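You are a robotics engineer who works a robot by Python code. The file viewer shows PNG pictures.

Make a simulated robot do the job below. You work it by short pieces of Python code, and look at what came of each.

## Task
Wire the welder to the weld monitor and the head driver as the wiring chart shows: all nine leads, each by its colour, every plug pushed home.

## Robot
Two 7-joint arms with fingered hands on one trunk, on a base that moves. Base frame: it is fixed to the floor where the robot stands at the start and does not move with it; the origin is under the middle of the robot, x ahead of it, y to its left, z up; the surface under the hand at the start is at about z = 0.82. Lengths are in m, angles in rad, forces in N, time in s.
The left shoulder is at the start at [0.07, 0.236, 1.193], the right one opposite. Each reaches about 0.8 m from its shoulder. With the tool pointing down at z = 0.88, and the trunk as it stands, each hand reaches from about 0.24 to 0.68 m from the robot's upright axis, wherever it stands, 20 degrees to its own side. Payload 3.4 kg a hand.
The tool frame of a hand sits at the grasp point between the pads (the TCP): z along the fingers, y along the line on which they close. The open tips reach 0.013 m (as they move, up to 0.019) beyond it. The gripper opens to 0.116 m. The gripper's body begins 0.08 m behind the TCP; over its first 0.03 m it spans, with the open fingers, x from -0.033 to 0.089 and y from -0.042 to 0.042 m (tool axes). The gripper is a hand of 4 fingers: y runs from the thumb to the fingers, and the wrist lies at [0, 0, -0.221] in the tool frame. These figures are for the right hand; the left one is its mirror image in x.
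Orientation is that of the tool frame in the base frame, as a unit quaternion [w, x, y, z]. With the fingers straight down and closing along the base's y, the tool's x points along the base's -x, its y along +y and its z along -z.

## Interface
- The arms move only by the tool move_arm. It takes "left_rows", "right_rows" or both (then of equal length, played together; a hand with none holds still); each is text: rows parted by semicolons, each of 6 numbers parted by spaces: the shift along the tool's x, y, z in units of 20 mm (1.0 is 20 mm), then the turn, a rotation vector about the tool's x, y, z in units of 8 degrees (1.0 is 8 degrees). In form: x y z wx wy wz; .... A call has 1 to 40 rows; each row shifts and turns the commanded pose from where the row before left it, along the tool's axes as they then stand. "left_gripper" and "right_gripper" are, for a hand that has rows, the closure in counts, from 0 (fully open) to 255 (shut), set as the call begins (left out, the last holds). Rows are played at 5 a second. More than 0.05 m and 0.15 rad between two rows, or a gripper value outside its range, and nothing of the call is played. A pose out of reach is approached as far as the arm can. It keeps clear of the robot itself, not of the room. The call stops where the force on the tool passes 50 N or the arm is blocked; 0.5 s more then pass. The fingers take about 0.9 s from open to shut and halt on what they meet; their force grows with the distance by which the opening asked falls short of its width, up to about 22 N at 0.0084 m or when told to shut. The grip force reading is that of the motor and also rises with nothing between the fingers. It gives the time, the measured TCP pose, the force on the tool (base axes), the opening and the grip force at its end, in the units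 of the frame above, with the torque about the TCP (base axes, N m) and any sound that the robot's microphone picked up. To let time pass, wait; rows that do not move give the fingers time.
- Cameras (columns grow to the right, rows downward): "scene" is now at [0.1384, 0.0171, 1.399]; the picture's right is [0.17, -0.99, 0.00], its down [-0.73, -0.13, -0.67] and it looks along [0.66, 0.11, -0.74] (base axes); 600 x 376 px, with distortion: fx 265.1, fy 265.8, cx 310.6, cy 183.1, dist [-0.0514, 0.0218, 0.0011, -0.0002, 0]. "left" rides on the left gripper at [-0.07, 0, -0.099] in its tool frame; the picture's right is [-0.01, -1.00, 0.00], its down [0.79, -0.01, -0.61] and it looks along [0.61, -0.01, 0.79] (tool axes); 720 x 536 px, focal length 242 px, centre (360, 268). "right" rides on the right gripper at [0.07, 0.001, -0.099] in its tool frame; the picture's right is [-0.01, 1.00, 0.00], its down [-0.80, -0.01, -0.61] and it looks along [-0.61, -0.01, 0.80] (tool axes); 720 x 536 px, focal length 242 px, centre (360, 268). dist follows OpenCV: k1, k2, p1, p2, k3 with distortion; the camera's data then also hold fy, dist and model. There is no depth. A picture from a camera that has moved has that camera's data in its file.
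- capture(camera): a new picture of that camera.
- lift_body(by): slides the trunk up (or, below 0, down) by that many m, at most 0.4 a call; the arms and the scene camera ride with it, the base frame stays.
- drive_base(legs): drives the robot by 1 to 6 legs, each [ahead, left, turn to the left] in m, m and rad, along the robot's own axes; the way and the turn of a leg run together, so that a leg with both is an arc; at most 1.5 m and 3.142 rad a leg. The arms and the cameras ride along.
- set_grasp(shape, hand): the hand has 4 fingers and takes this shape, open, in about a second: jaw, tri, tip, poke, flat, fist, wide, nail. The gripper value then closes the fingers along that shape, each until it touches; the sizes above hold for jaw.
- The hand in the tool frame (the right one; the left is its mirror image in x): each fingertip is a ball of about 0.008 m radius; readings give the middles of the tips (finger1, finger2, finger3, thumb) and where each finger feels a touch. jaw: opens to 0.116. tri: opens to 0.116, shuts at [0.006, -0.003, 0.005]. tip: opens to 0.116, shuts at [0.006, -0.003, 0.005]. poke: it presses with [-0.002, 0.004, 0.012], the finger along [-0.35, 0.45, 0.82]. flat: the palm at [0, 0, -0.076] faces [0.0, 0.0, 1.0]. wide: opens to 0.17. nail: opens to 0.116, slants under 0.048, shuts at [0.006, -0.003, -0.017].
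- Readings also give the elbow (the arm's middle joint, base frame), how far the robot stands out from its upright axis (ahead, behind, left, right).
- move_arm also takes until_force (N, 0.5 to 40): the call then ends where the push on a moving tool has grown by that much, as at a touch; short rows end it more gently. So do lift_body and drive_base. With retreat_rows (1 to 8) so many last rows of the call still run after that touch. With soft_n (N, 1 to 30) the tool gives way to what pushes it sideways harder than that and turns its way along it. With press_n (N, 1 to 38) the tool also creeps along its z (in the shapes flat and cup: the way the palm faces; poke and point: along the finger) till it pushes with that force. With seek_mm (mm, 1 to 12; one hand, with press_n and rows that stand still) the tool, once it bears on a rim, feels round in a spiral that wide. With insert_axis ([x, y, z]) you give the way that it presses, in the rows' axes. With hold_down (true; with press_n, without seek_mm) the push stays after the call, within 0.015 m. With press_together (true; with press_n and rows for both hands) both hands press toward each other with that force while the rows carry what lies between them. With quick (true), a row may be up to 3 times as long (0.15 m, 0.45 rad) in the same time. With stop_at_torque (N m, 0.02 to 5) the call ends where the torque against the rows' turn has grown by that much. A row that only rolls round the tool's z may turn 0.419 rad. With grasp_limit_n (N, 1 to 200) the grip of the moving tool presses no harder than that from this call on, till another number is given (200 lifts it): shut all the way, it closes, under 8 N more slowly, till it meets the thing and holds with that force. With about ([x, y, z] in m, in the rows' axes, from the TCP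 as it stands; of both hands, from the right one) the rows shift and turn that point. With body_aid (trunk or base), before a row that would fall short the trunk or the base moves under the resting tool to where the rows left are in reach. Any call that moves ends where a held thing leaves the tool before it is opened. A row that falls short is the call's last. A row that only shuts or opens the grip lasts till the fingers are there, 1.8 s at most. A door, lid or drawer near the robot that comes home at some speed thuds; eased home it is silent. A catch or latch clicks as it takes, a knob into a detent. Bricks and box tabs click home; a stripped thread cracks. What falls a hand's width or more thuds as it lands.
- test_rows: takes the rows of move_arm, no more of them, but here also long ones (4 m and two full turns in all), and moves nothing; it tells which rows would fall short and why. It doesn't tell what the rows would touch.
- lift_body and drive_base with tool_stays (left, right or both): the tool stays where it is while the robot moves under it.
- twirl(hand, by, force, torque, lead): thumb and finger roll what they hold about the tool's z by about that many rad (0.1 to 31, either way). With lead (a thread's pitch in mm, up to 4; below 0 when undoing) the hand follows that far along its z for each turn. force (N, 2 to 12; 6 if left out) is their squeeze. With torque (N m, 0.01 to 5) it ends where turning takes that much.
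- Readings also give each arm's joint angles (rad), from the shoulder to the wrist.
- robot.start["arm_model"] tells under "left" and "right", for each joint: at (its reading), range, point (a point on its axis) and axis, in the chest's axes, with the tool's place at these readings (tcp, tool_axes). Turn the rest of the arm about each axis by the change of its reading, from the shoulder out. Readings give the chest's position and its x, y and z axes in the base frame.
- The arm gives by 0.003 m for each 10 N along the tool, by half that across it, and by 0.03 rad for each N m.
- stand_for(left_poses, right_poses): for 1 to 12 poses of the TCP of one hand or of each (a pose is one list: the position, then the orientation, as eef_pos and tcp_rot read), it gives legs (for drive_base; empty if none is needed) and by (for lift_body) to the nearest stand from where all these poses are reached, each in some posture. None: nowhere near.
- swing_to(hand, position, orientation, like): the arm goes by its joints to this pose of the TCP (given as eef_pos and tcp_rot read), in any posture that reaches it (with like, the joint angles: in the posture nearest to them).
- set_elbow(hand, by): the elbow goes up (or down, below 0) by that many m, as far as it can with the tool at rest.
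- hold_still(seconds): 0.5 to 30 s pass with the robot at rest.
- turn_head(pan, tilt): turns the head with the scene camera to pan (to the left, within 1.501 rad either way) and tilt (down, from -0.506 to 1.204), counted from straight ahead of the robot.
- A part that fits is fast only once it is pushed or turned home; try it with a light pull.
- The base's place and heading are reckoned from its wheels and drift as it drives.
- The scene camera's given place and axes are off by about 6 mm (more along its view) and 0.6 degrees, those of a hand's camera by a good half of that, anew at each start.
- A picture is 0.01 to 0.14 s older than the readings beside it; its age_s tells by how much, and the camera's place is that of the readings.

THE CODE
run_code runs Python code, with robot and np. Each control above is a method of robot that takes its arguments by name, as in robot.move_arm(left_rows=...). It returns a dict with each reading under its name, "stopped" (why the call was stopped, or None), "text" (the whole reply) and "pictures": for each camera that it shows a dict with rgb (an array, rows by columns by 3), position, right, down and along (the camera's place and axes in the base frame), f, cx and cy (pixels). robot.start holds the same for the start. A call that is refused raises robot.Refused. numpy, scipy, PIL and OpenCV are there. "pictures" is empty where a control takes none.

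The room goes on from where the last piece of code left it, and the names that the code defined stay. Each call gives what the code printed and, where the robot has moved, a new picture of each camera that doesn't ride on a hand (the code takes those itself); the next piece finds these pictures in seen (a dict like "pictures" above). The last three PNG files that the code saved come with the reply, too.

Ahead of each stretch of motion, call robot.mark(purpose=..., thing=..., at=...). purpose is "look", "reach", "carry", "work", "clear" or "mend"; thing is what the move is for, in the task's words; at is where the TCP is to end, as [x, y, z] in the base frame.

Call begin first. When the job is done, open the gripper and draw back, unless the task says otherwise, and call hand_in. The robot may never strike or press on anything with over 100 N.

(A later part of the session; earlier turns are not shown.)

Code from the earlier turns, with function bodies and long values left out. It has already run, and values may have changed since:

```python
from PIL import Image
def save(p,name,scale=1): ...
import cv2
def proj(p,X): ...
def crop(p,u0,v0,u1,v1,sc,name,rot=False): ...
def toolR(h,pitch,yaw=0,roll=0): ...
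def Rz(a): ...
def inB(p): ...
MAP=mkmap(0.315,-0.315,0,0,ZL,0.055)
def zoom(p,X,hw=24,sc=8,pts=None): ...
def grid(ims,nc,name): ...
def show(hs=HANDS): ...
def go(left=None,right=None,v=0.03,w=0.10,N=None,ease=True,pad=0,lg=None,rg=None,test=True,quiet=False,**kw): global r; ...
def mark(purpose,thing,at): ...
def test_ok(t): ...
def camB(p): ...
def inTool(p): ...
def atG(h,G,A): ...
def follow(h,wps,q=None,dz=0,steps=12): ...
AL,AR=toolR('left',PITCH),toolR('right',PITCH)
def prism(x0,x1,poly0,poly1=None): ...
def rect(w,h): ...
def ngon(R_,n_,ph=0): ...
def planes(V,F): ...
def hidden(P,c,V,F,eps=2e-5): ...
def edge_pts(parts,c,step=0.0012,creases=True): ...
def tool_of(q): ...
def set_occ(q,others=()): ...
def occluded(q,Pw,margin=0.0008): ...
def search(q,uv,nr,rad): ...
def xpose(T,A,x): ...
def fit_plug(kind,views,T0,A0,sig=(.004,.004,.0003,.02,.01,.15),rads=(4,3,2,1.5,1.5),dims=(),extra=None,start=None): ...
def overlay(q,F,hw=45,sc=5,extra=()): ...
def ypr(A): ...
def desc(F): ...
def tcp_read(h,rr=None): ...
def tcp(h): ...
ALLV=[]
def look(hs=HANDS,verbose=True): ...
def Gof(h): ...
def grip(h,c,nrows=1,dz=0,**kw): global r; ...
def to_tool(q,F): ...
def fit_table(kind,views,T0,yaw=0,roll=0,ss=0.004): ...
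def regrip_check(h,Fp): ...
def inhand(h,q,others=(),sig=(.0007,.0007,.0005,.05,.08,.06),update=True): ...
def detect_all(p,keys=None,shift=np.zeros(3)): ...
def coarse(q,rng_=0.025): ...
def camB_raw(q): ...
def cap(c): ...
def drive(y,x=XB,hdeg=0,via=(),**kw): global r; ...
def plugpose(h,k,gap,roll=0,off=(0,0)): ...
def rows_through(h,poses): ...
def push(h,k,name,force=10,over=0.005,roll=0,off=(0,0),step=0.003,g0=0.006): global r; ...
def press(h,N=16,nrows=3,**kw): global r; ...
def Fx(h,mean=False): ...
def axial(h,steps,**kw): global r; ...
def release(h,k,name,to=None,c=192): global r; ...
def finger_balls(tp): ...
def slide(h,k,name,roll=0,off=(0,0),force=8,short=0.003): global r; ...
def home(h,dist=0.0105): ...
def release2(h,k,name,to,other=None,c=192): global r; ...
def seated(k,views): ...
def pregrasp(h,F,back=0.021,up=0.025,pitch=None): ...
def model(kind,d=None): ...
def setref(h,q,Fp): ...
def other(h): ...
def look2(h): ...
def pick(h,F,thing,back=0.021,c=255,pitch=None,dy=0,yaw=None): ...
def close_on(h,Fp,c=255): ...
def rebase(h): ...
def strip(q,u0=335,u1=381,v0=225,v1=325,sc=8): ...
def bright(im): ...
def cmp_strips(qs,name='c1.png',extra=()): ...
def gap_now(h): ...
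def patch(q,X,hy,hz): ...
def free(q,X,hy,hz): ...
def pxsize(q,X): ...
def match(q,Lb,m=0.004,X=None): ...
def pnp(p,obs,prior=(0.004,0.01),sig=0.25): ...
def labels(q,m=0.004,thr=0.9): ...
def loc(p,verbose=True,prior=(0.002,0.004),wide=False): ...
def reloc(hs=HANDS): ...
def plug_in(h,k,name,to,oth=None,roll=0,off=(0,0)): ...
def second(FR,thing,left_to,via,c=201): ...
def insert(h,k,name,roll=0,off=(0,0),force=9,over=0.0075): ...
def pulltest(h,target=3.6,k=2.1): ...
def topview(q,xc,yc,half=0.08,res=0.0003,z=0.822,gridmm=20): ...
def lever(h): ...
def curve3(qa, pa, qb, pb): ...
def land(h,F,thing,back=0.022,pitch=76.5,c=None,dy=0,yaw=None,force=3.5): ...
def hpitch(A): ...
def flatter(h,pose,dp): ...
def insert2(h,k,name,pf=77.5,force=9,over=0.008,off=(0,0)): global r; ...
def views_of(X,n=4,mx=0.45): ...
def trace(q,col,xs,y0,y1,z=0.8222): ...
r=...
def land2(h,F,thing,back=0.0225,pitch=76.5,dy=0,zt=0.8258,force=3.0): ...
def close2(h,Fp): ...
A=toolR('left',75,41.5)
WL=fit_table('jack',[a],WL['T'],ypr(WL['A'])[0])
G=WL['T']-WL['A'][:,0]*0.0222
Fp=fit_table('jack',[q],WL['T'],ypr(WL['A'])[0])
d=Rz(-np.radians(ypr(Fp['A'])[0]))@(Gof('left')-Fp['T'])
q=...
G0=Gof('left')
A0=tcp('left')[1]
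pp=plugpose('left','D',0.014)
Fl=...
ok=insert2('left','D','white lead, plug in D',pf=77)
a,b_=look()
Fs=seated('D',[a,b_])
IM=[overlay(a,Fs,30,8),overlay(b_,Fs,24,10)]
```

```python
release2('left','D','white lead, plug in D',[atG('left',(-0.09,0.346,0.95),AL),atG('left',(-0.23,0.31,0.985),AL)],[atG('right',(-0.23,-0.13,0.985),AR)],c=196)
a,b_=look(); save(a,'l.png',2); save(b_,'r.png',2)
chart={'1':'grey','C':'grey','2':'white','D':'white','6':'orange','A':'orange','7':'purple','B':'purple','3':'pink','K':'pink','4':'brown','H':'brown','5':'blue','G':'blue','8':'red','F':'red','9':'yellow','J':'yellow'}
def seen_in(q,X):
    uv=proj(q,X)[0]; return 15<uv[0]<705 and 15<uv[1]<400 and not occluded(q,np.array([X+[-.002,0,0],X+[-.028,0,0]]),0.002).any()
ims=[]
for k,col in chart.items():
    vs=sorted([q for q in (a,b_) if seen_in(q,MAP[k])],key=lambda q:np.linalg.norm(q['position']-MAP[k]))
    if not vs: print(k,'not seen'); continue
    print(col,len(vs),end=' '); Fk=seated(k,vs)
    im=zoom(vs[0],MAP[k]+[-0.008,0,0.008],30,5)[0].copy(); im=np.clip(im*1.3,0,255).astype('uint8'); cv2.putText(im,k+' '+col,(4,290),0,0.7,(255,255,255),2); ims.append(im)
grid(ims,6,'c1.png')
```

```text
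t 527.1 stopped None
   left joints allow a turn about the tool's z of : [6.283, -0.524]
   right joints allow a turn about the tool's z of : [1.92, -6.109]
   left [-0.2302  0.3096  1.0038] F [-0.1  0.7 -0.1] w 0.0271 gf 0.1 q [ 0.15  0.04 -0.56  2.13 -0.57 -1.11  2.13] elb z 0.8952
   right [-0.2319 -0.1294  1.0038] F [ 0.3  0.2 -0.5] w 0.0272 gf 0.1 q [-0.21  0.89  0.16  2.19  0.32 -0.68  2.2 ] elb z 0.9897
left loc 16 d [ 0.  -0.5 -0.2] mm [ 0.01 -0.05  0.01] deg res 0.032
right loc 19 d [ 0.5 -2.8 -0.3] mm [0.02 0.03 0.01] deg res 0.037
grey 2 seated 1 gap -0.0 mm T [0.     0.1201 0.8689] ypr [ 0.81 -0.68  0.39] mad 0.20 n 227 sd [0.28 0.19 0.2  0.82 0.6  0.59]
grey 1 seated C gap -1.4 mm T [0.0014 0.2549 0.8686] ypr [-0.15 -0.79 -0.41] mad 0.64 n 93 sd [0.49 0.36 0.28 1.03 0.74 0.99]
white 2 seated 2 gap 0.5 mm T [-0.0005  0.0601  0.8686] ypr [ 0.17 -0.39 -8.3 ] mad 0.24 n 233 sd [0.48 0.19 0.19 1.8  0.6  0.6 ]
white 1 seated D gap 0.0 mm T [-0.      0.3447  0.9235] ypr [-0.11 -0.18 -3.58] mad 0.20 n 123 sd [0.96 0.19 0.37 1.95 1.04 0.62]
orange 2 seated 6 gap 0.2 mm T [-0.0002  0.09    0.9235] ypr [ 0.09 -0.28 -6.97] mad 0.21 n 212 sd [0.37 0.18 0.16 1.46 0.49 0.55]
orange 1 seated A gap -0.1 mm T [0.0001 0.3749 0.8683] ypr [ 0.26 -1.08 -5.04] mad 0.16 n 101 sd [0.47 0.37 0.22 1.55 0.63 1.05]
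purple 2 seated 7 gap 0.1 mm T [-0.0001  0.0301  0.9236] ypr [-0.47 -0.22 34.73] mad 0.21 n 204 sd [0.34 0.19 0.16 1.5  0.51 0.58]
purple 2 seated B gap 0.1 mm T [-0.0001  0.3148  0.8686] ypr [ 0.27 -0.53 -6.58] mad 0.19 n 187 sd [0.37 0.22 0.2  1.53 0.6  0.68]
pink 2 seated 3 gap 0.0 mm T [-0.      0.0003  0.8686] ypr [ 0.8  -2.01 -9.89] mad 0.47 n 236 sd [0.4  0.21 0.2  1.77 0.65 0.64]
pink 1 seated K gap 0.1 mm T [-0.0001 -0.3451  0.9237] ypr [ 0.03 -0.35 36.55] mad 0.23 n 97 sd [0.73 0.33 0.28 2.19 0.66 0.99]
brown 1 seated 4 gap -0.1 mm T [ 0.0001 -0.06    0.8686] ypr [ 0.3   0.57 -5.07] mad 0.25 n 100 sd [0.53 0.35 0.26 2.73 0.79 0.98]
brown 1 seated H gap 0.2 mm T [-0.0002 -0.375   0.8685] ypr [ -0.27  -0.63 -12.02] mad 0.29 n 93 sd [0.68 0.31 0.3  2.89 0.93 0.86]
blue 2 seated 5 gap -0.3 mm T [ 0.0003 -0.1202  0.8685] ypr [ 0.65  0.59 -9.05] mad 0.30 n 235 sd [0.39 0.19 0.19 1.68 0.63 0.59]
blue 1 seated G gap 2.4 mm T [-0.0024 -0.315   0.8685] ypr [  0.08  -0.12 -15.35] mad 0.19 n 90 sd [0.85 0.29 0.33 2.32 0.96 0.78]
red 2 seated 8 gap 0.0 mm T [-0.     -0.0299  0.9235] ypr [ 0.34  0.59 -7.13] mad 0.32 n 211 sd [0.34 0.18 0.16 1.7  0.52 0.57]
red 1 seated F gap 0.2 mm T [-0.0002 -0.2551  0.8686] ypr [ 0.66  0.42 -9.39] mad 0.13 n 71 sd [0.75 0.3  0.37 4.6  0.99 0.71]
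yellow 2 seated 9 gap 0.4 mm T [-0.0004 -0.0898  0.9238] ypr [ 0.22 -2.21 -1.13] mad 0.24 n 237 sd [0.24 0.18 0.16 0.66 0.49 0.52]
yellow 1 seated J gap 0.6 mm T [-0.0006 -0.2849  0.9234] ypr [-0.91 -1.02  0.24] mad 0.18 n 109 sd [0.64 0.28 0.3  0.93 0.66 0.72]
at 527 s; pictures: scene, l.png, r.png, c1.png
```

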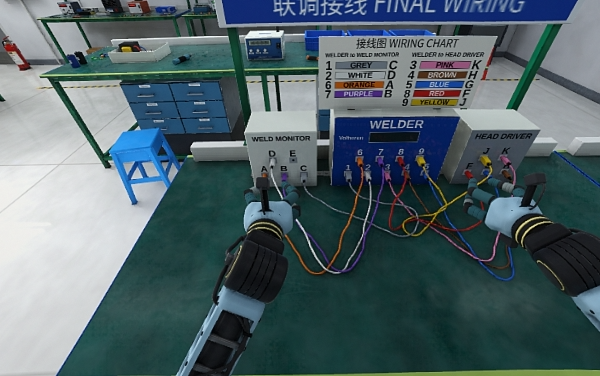

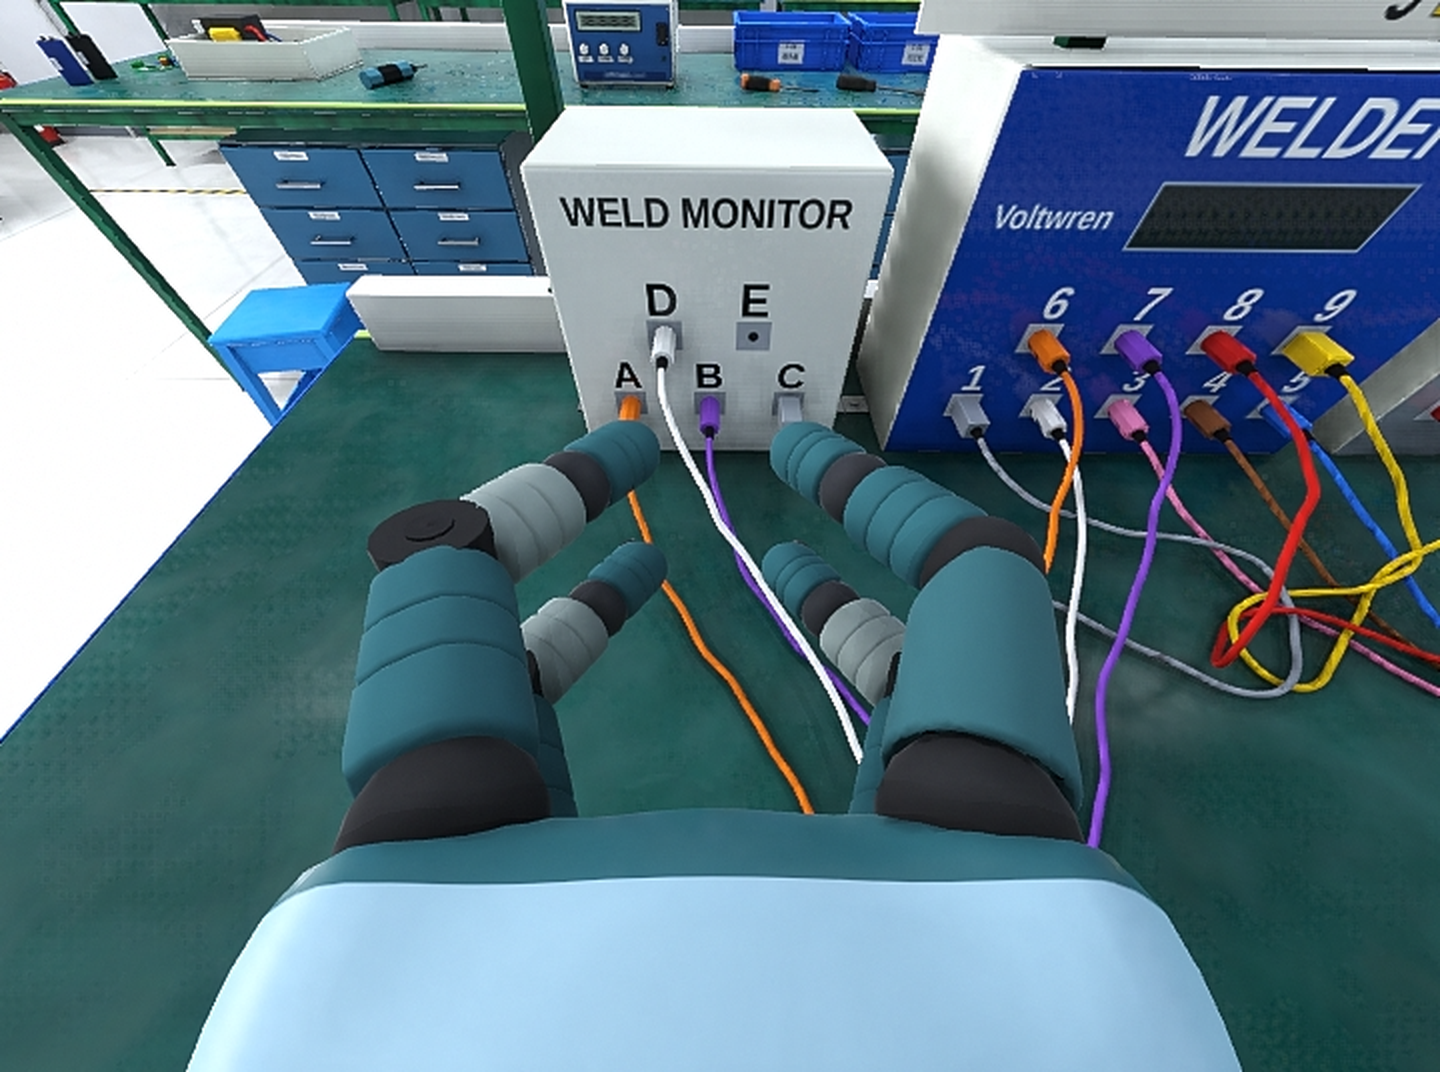

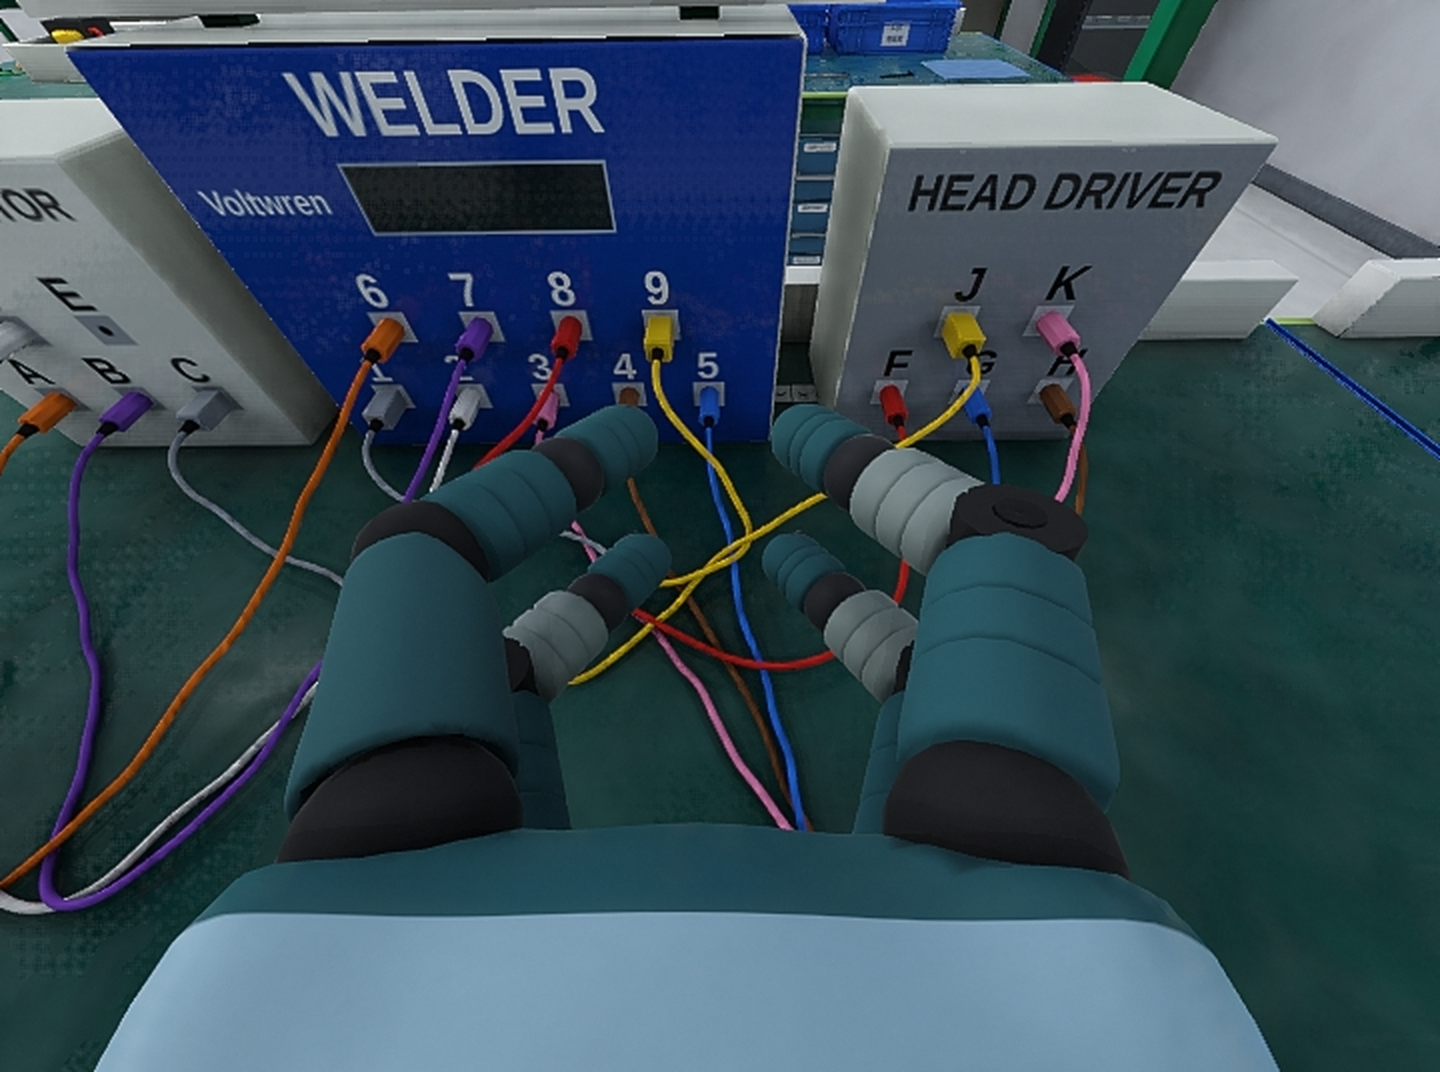

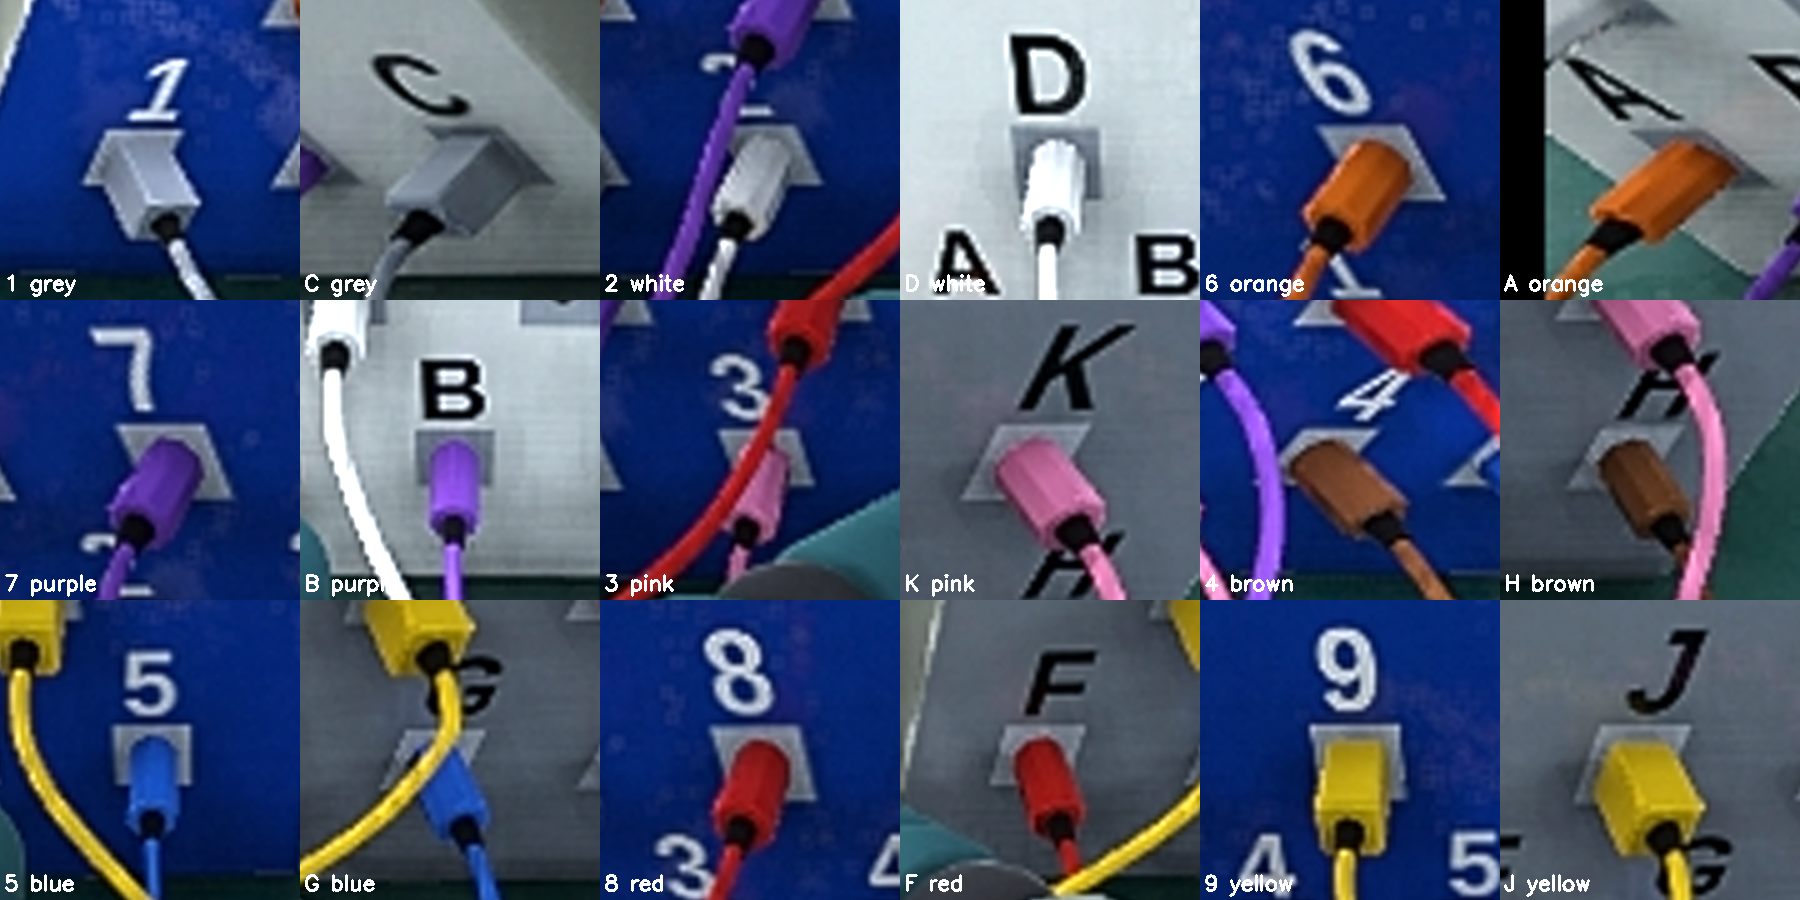

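```python
ims=[]
for k in 'GCJ':
    c=[q for q in ALLV if q['clock']>=(445 if k!='C' else 500) and seen_in(q,MAP[k])]
    c.sort(key=lambda q:np.linalg.norm(q['position']-MAP[k])); vs=[]
    for q in c:
        if all(np.linalg.norm(q['position']-o['position'])>0.06 for o in vs): vs.append(q)
    vs=[v for v in vs if not(k=='G' and v is b_)][:3]
    print(k,[(v['cam'],v['clock']) for v in vs]); Fk=seated(k,vs); ims+=[overlay(v,Fk,25,8) for v in vs[:2]]
grid(ims,2,'c1.png')
Fn=dict(kind='dc',T=MAP['G'],A=np.eye(3)); Image.fromarray(np.clip(overlay(b_,Fn,20,14)*1.4,0,255).astype('uint8')).save('c2.png')
sc=cap('scene'); crop(sc,310,30,505,115,7,'r.png')
```

```text
G [('left', 449.2), ('right', 449.2)]
seated G gap 0.2 mm T [-0.0002 -0.3151  0.8687] ypr [ -1.2   -0.01 -10.34] mad 0.19 n 194 sd [0.35 0.21 0.21 1.23 0.59 0.66]
C [('left', 506.0), ('left', 510.3), ('right', 510.3)]
seated C gap -0.1 mm T [0.0001 0.255  0.869 ] ypr [ 0.47 -0.71 -1.13] mad 0.23 n 224 sd [0.14 0.15 0.13 0.6  0.34 0.41]
J [('left', 449.2), ('right', 527.1), ('right', 449.2)]
seated J gap -0.0 mm T [ 0.     -0.2848  0.9234] ypr [ 0.08 -1.89  1.63] mad 0.20 n 322 sd [0.16 0.14 0.11 0.54 0.34 0.43]
at 527 s; pictures: c1.png, c2.png, r.png
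```

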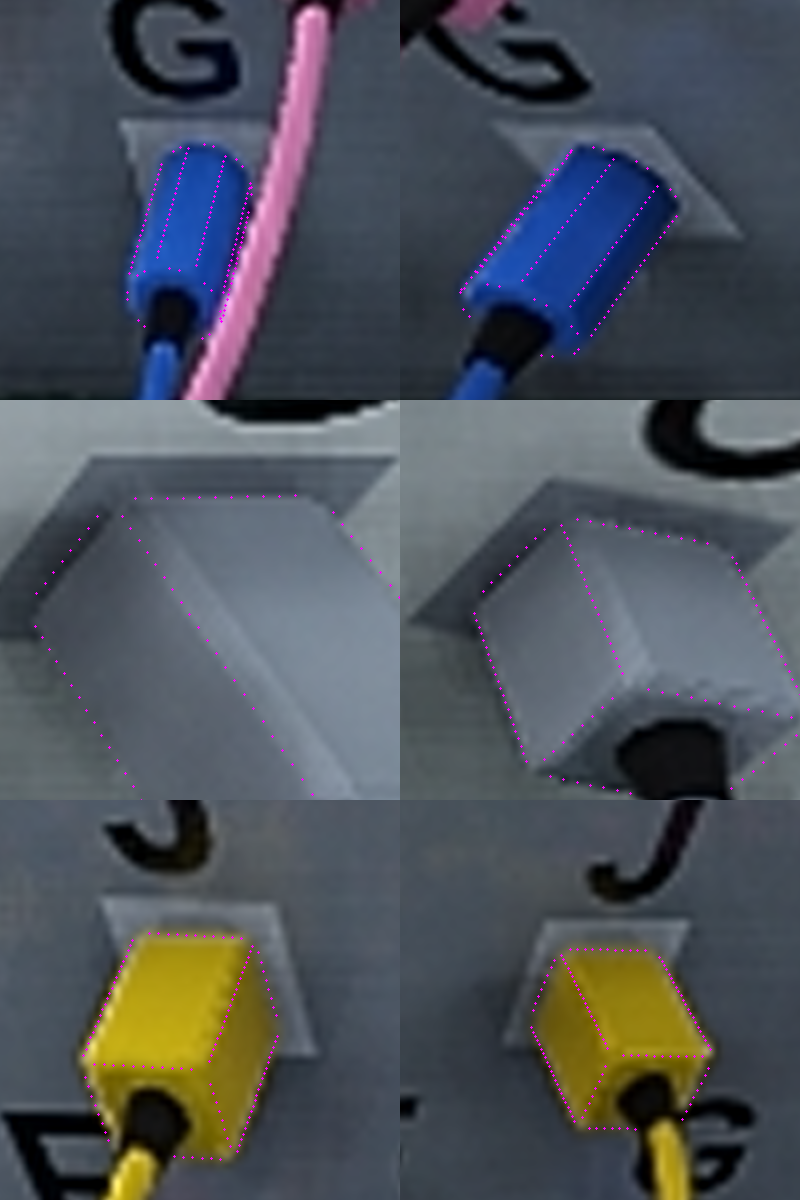

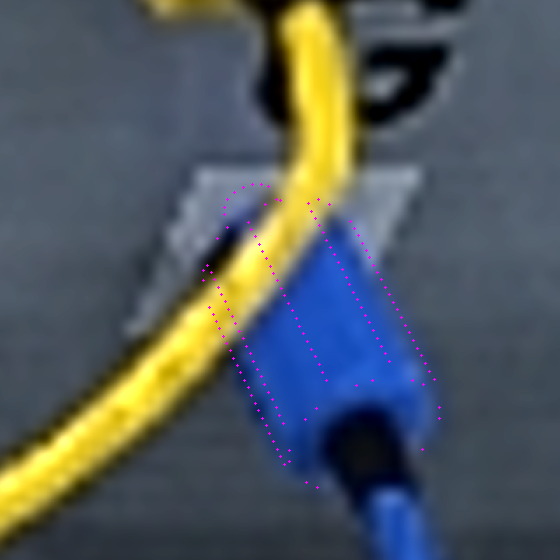

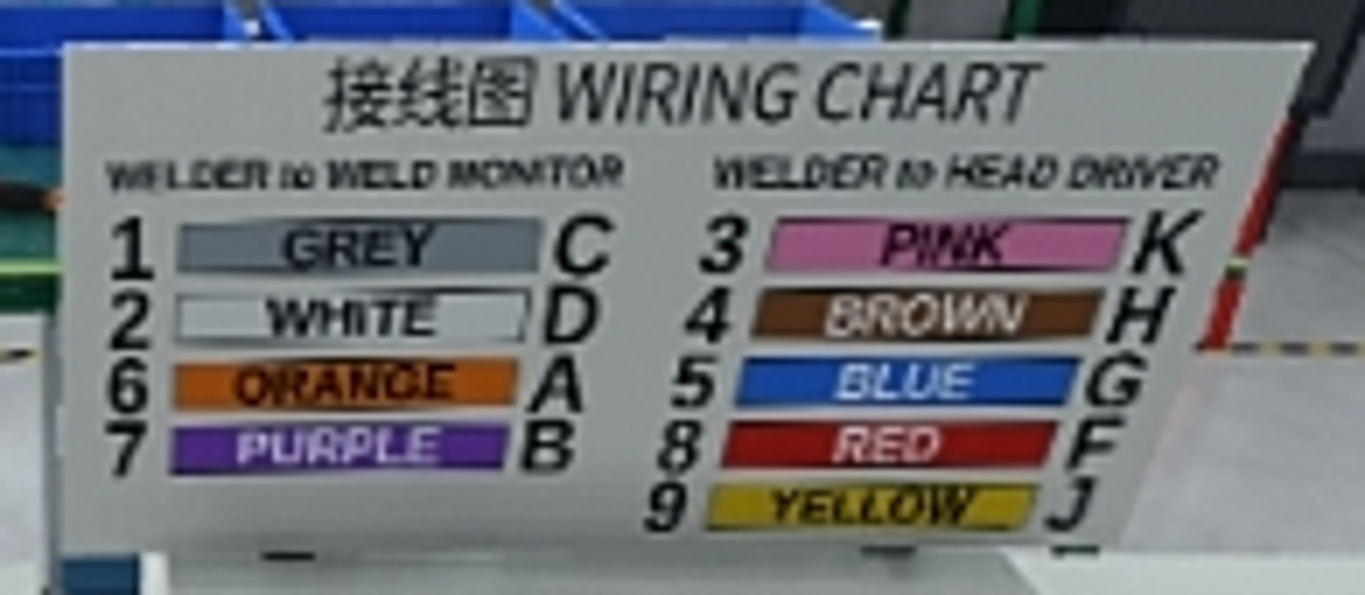

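```python
lw=[atG('left',(-0.27,0.43,1.04),AL)]; rw=[atG('right',(-0.27,-0.07,1.04),AR)]
mark("clear","hands clear of the wired units",lw[0][0])
go(lw,rw,v=0.025,lg=0,rg=0)
print(r.get('heard'))
a,b_=look(); save(a,'l.png',1.5); save(b_,'r.png',1.5)
```

```text
t 529.0 stopped None
   left joints allow a turn about the tool's z of : [6.109, -0.873]
   right joints allow a turn about the tool's z of : [1.745, -5.934]
   left [-0.2706  0.4314  1.0607] F [0.  0.6 0.2] w 0.1156 gf 0.1 q [ 0.07  0.26 -0.21  2.5  -0.12 -1.25  1.92] elb z 0.8986
   right [-0.27   -0.0681  1.0592] F [-0.6  0.3 -0.4] w 0.1151 gf 0.0 q [-0.13  0.87  0.13  2.47  0.26 -0.99  2.28] elb z 0.9831
None
left loc 12 d [-0.8 -1.2  0.5] mm [ 0.01 -0.12 -0.09] deg res 0.053
right loc 21 d [-0.5 -1.2 -0.3] mm [-0.02 -0.03  0.  ] deg res 0.05
at 529 s; pictures: scene, l.png, r.png
```

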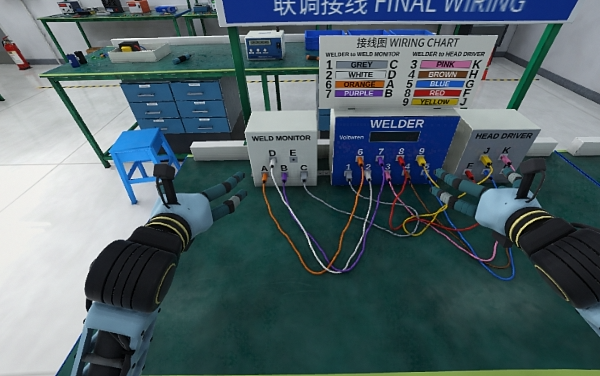

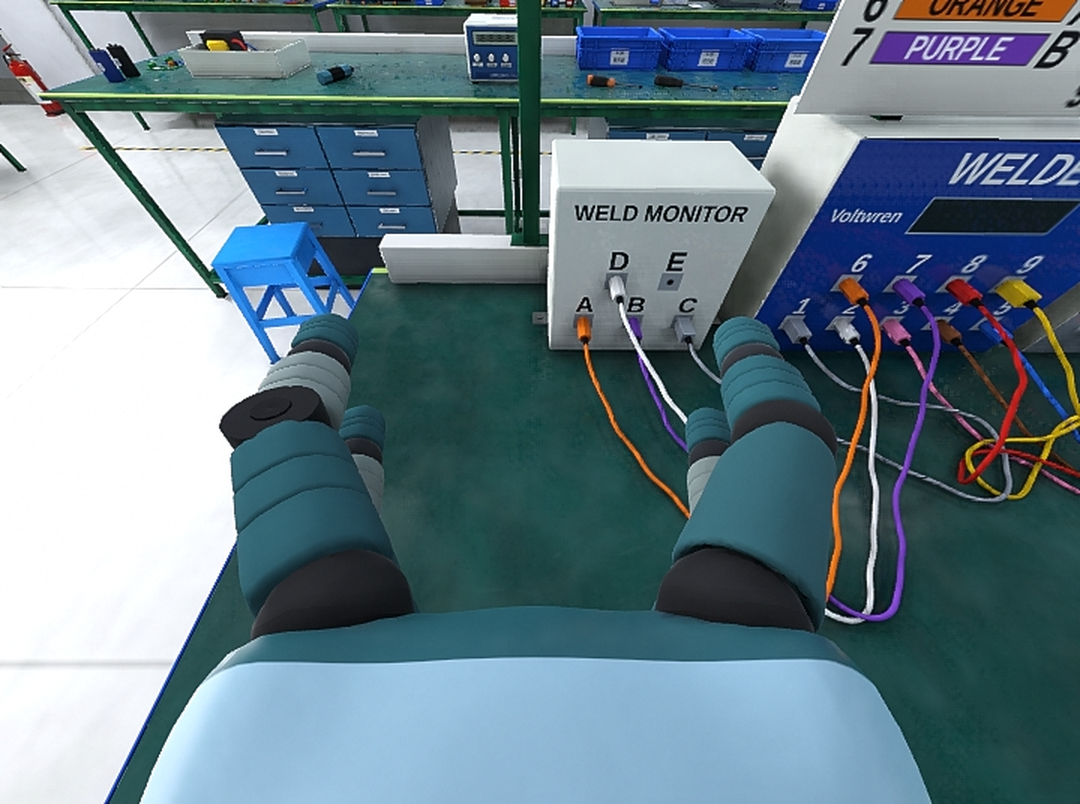

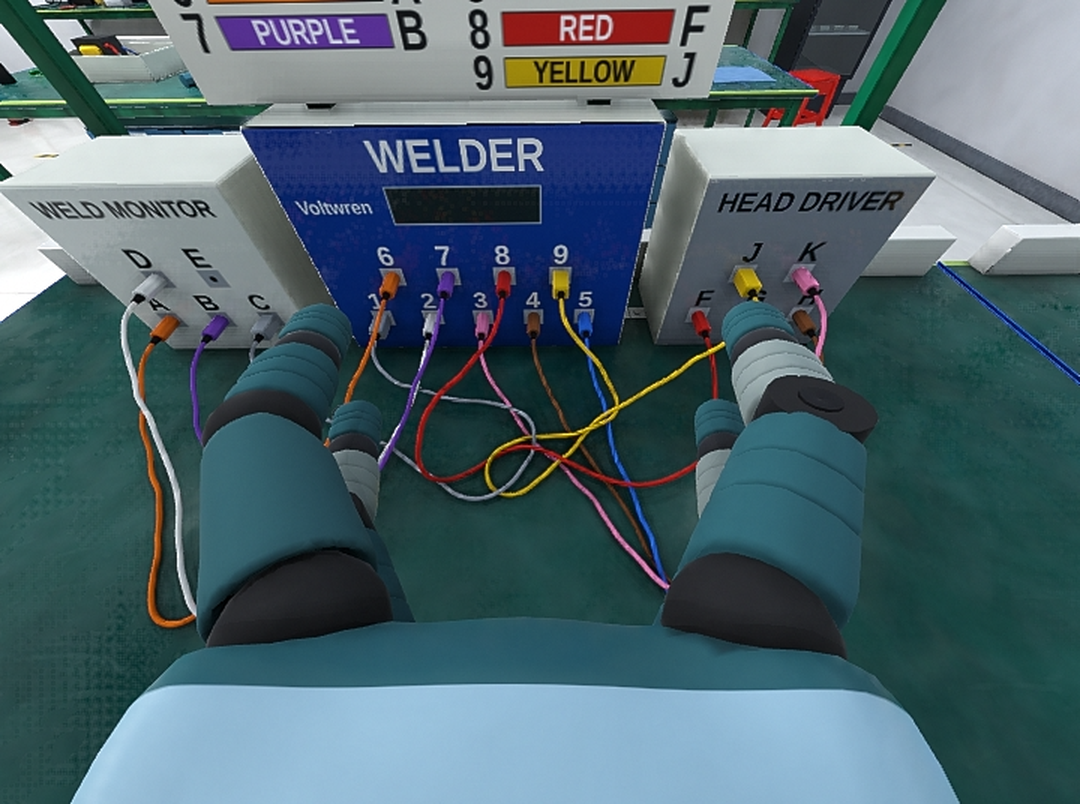

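Request:
hand_in()

```text
Handed in.
```

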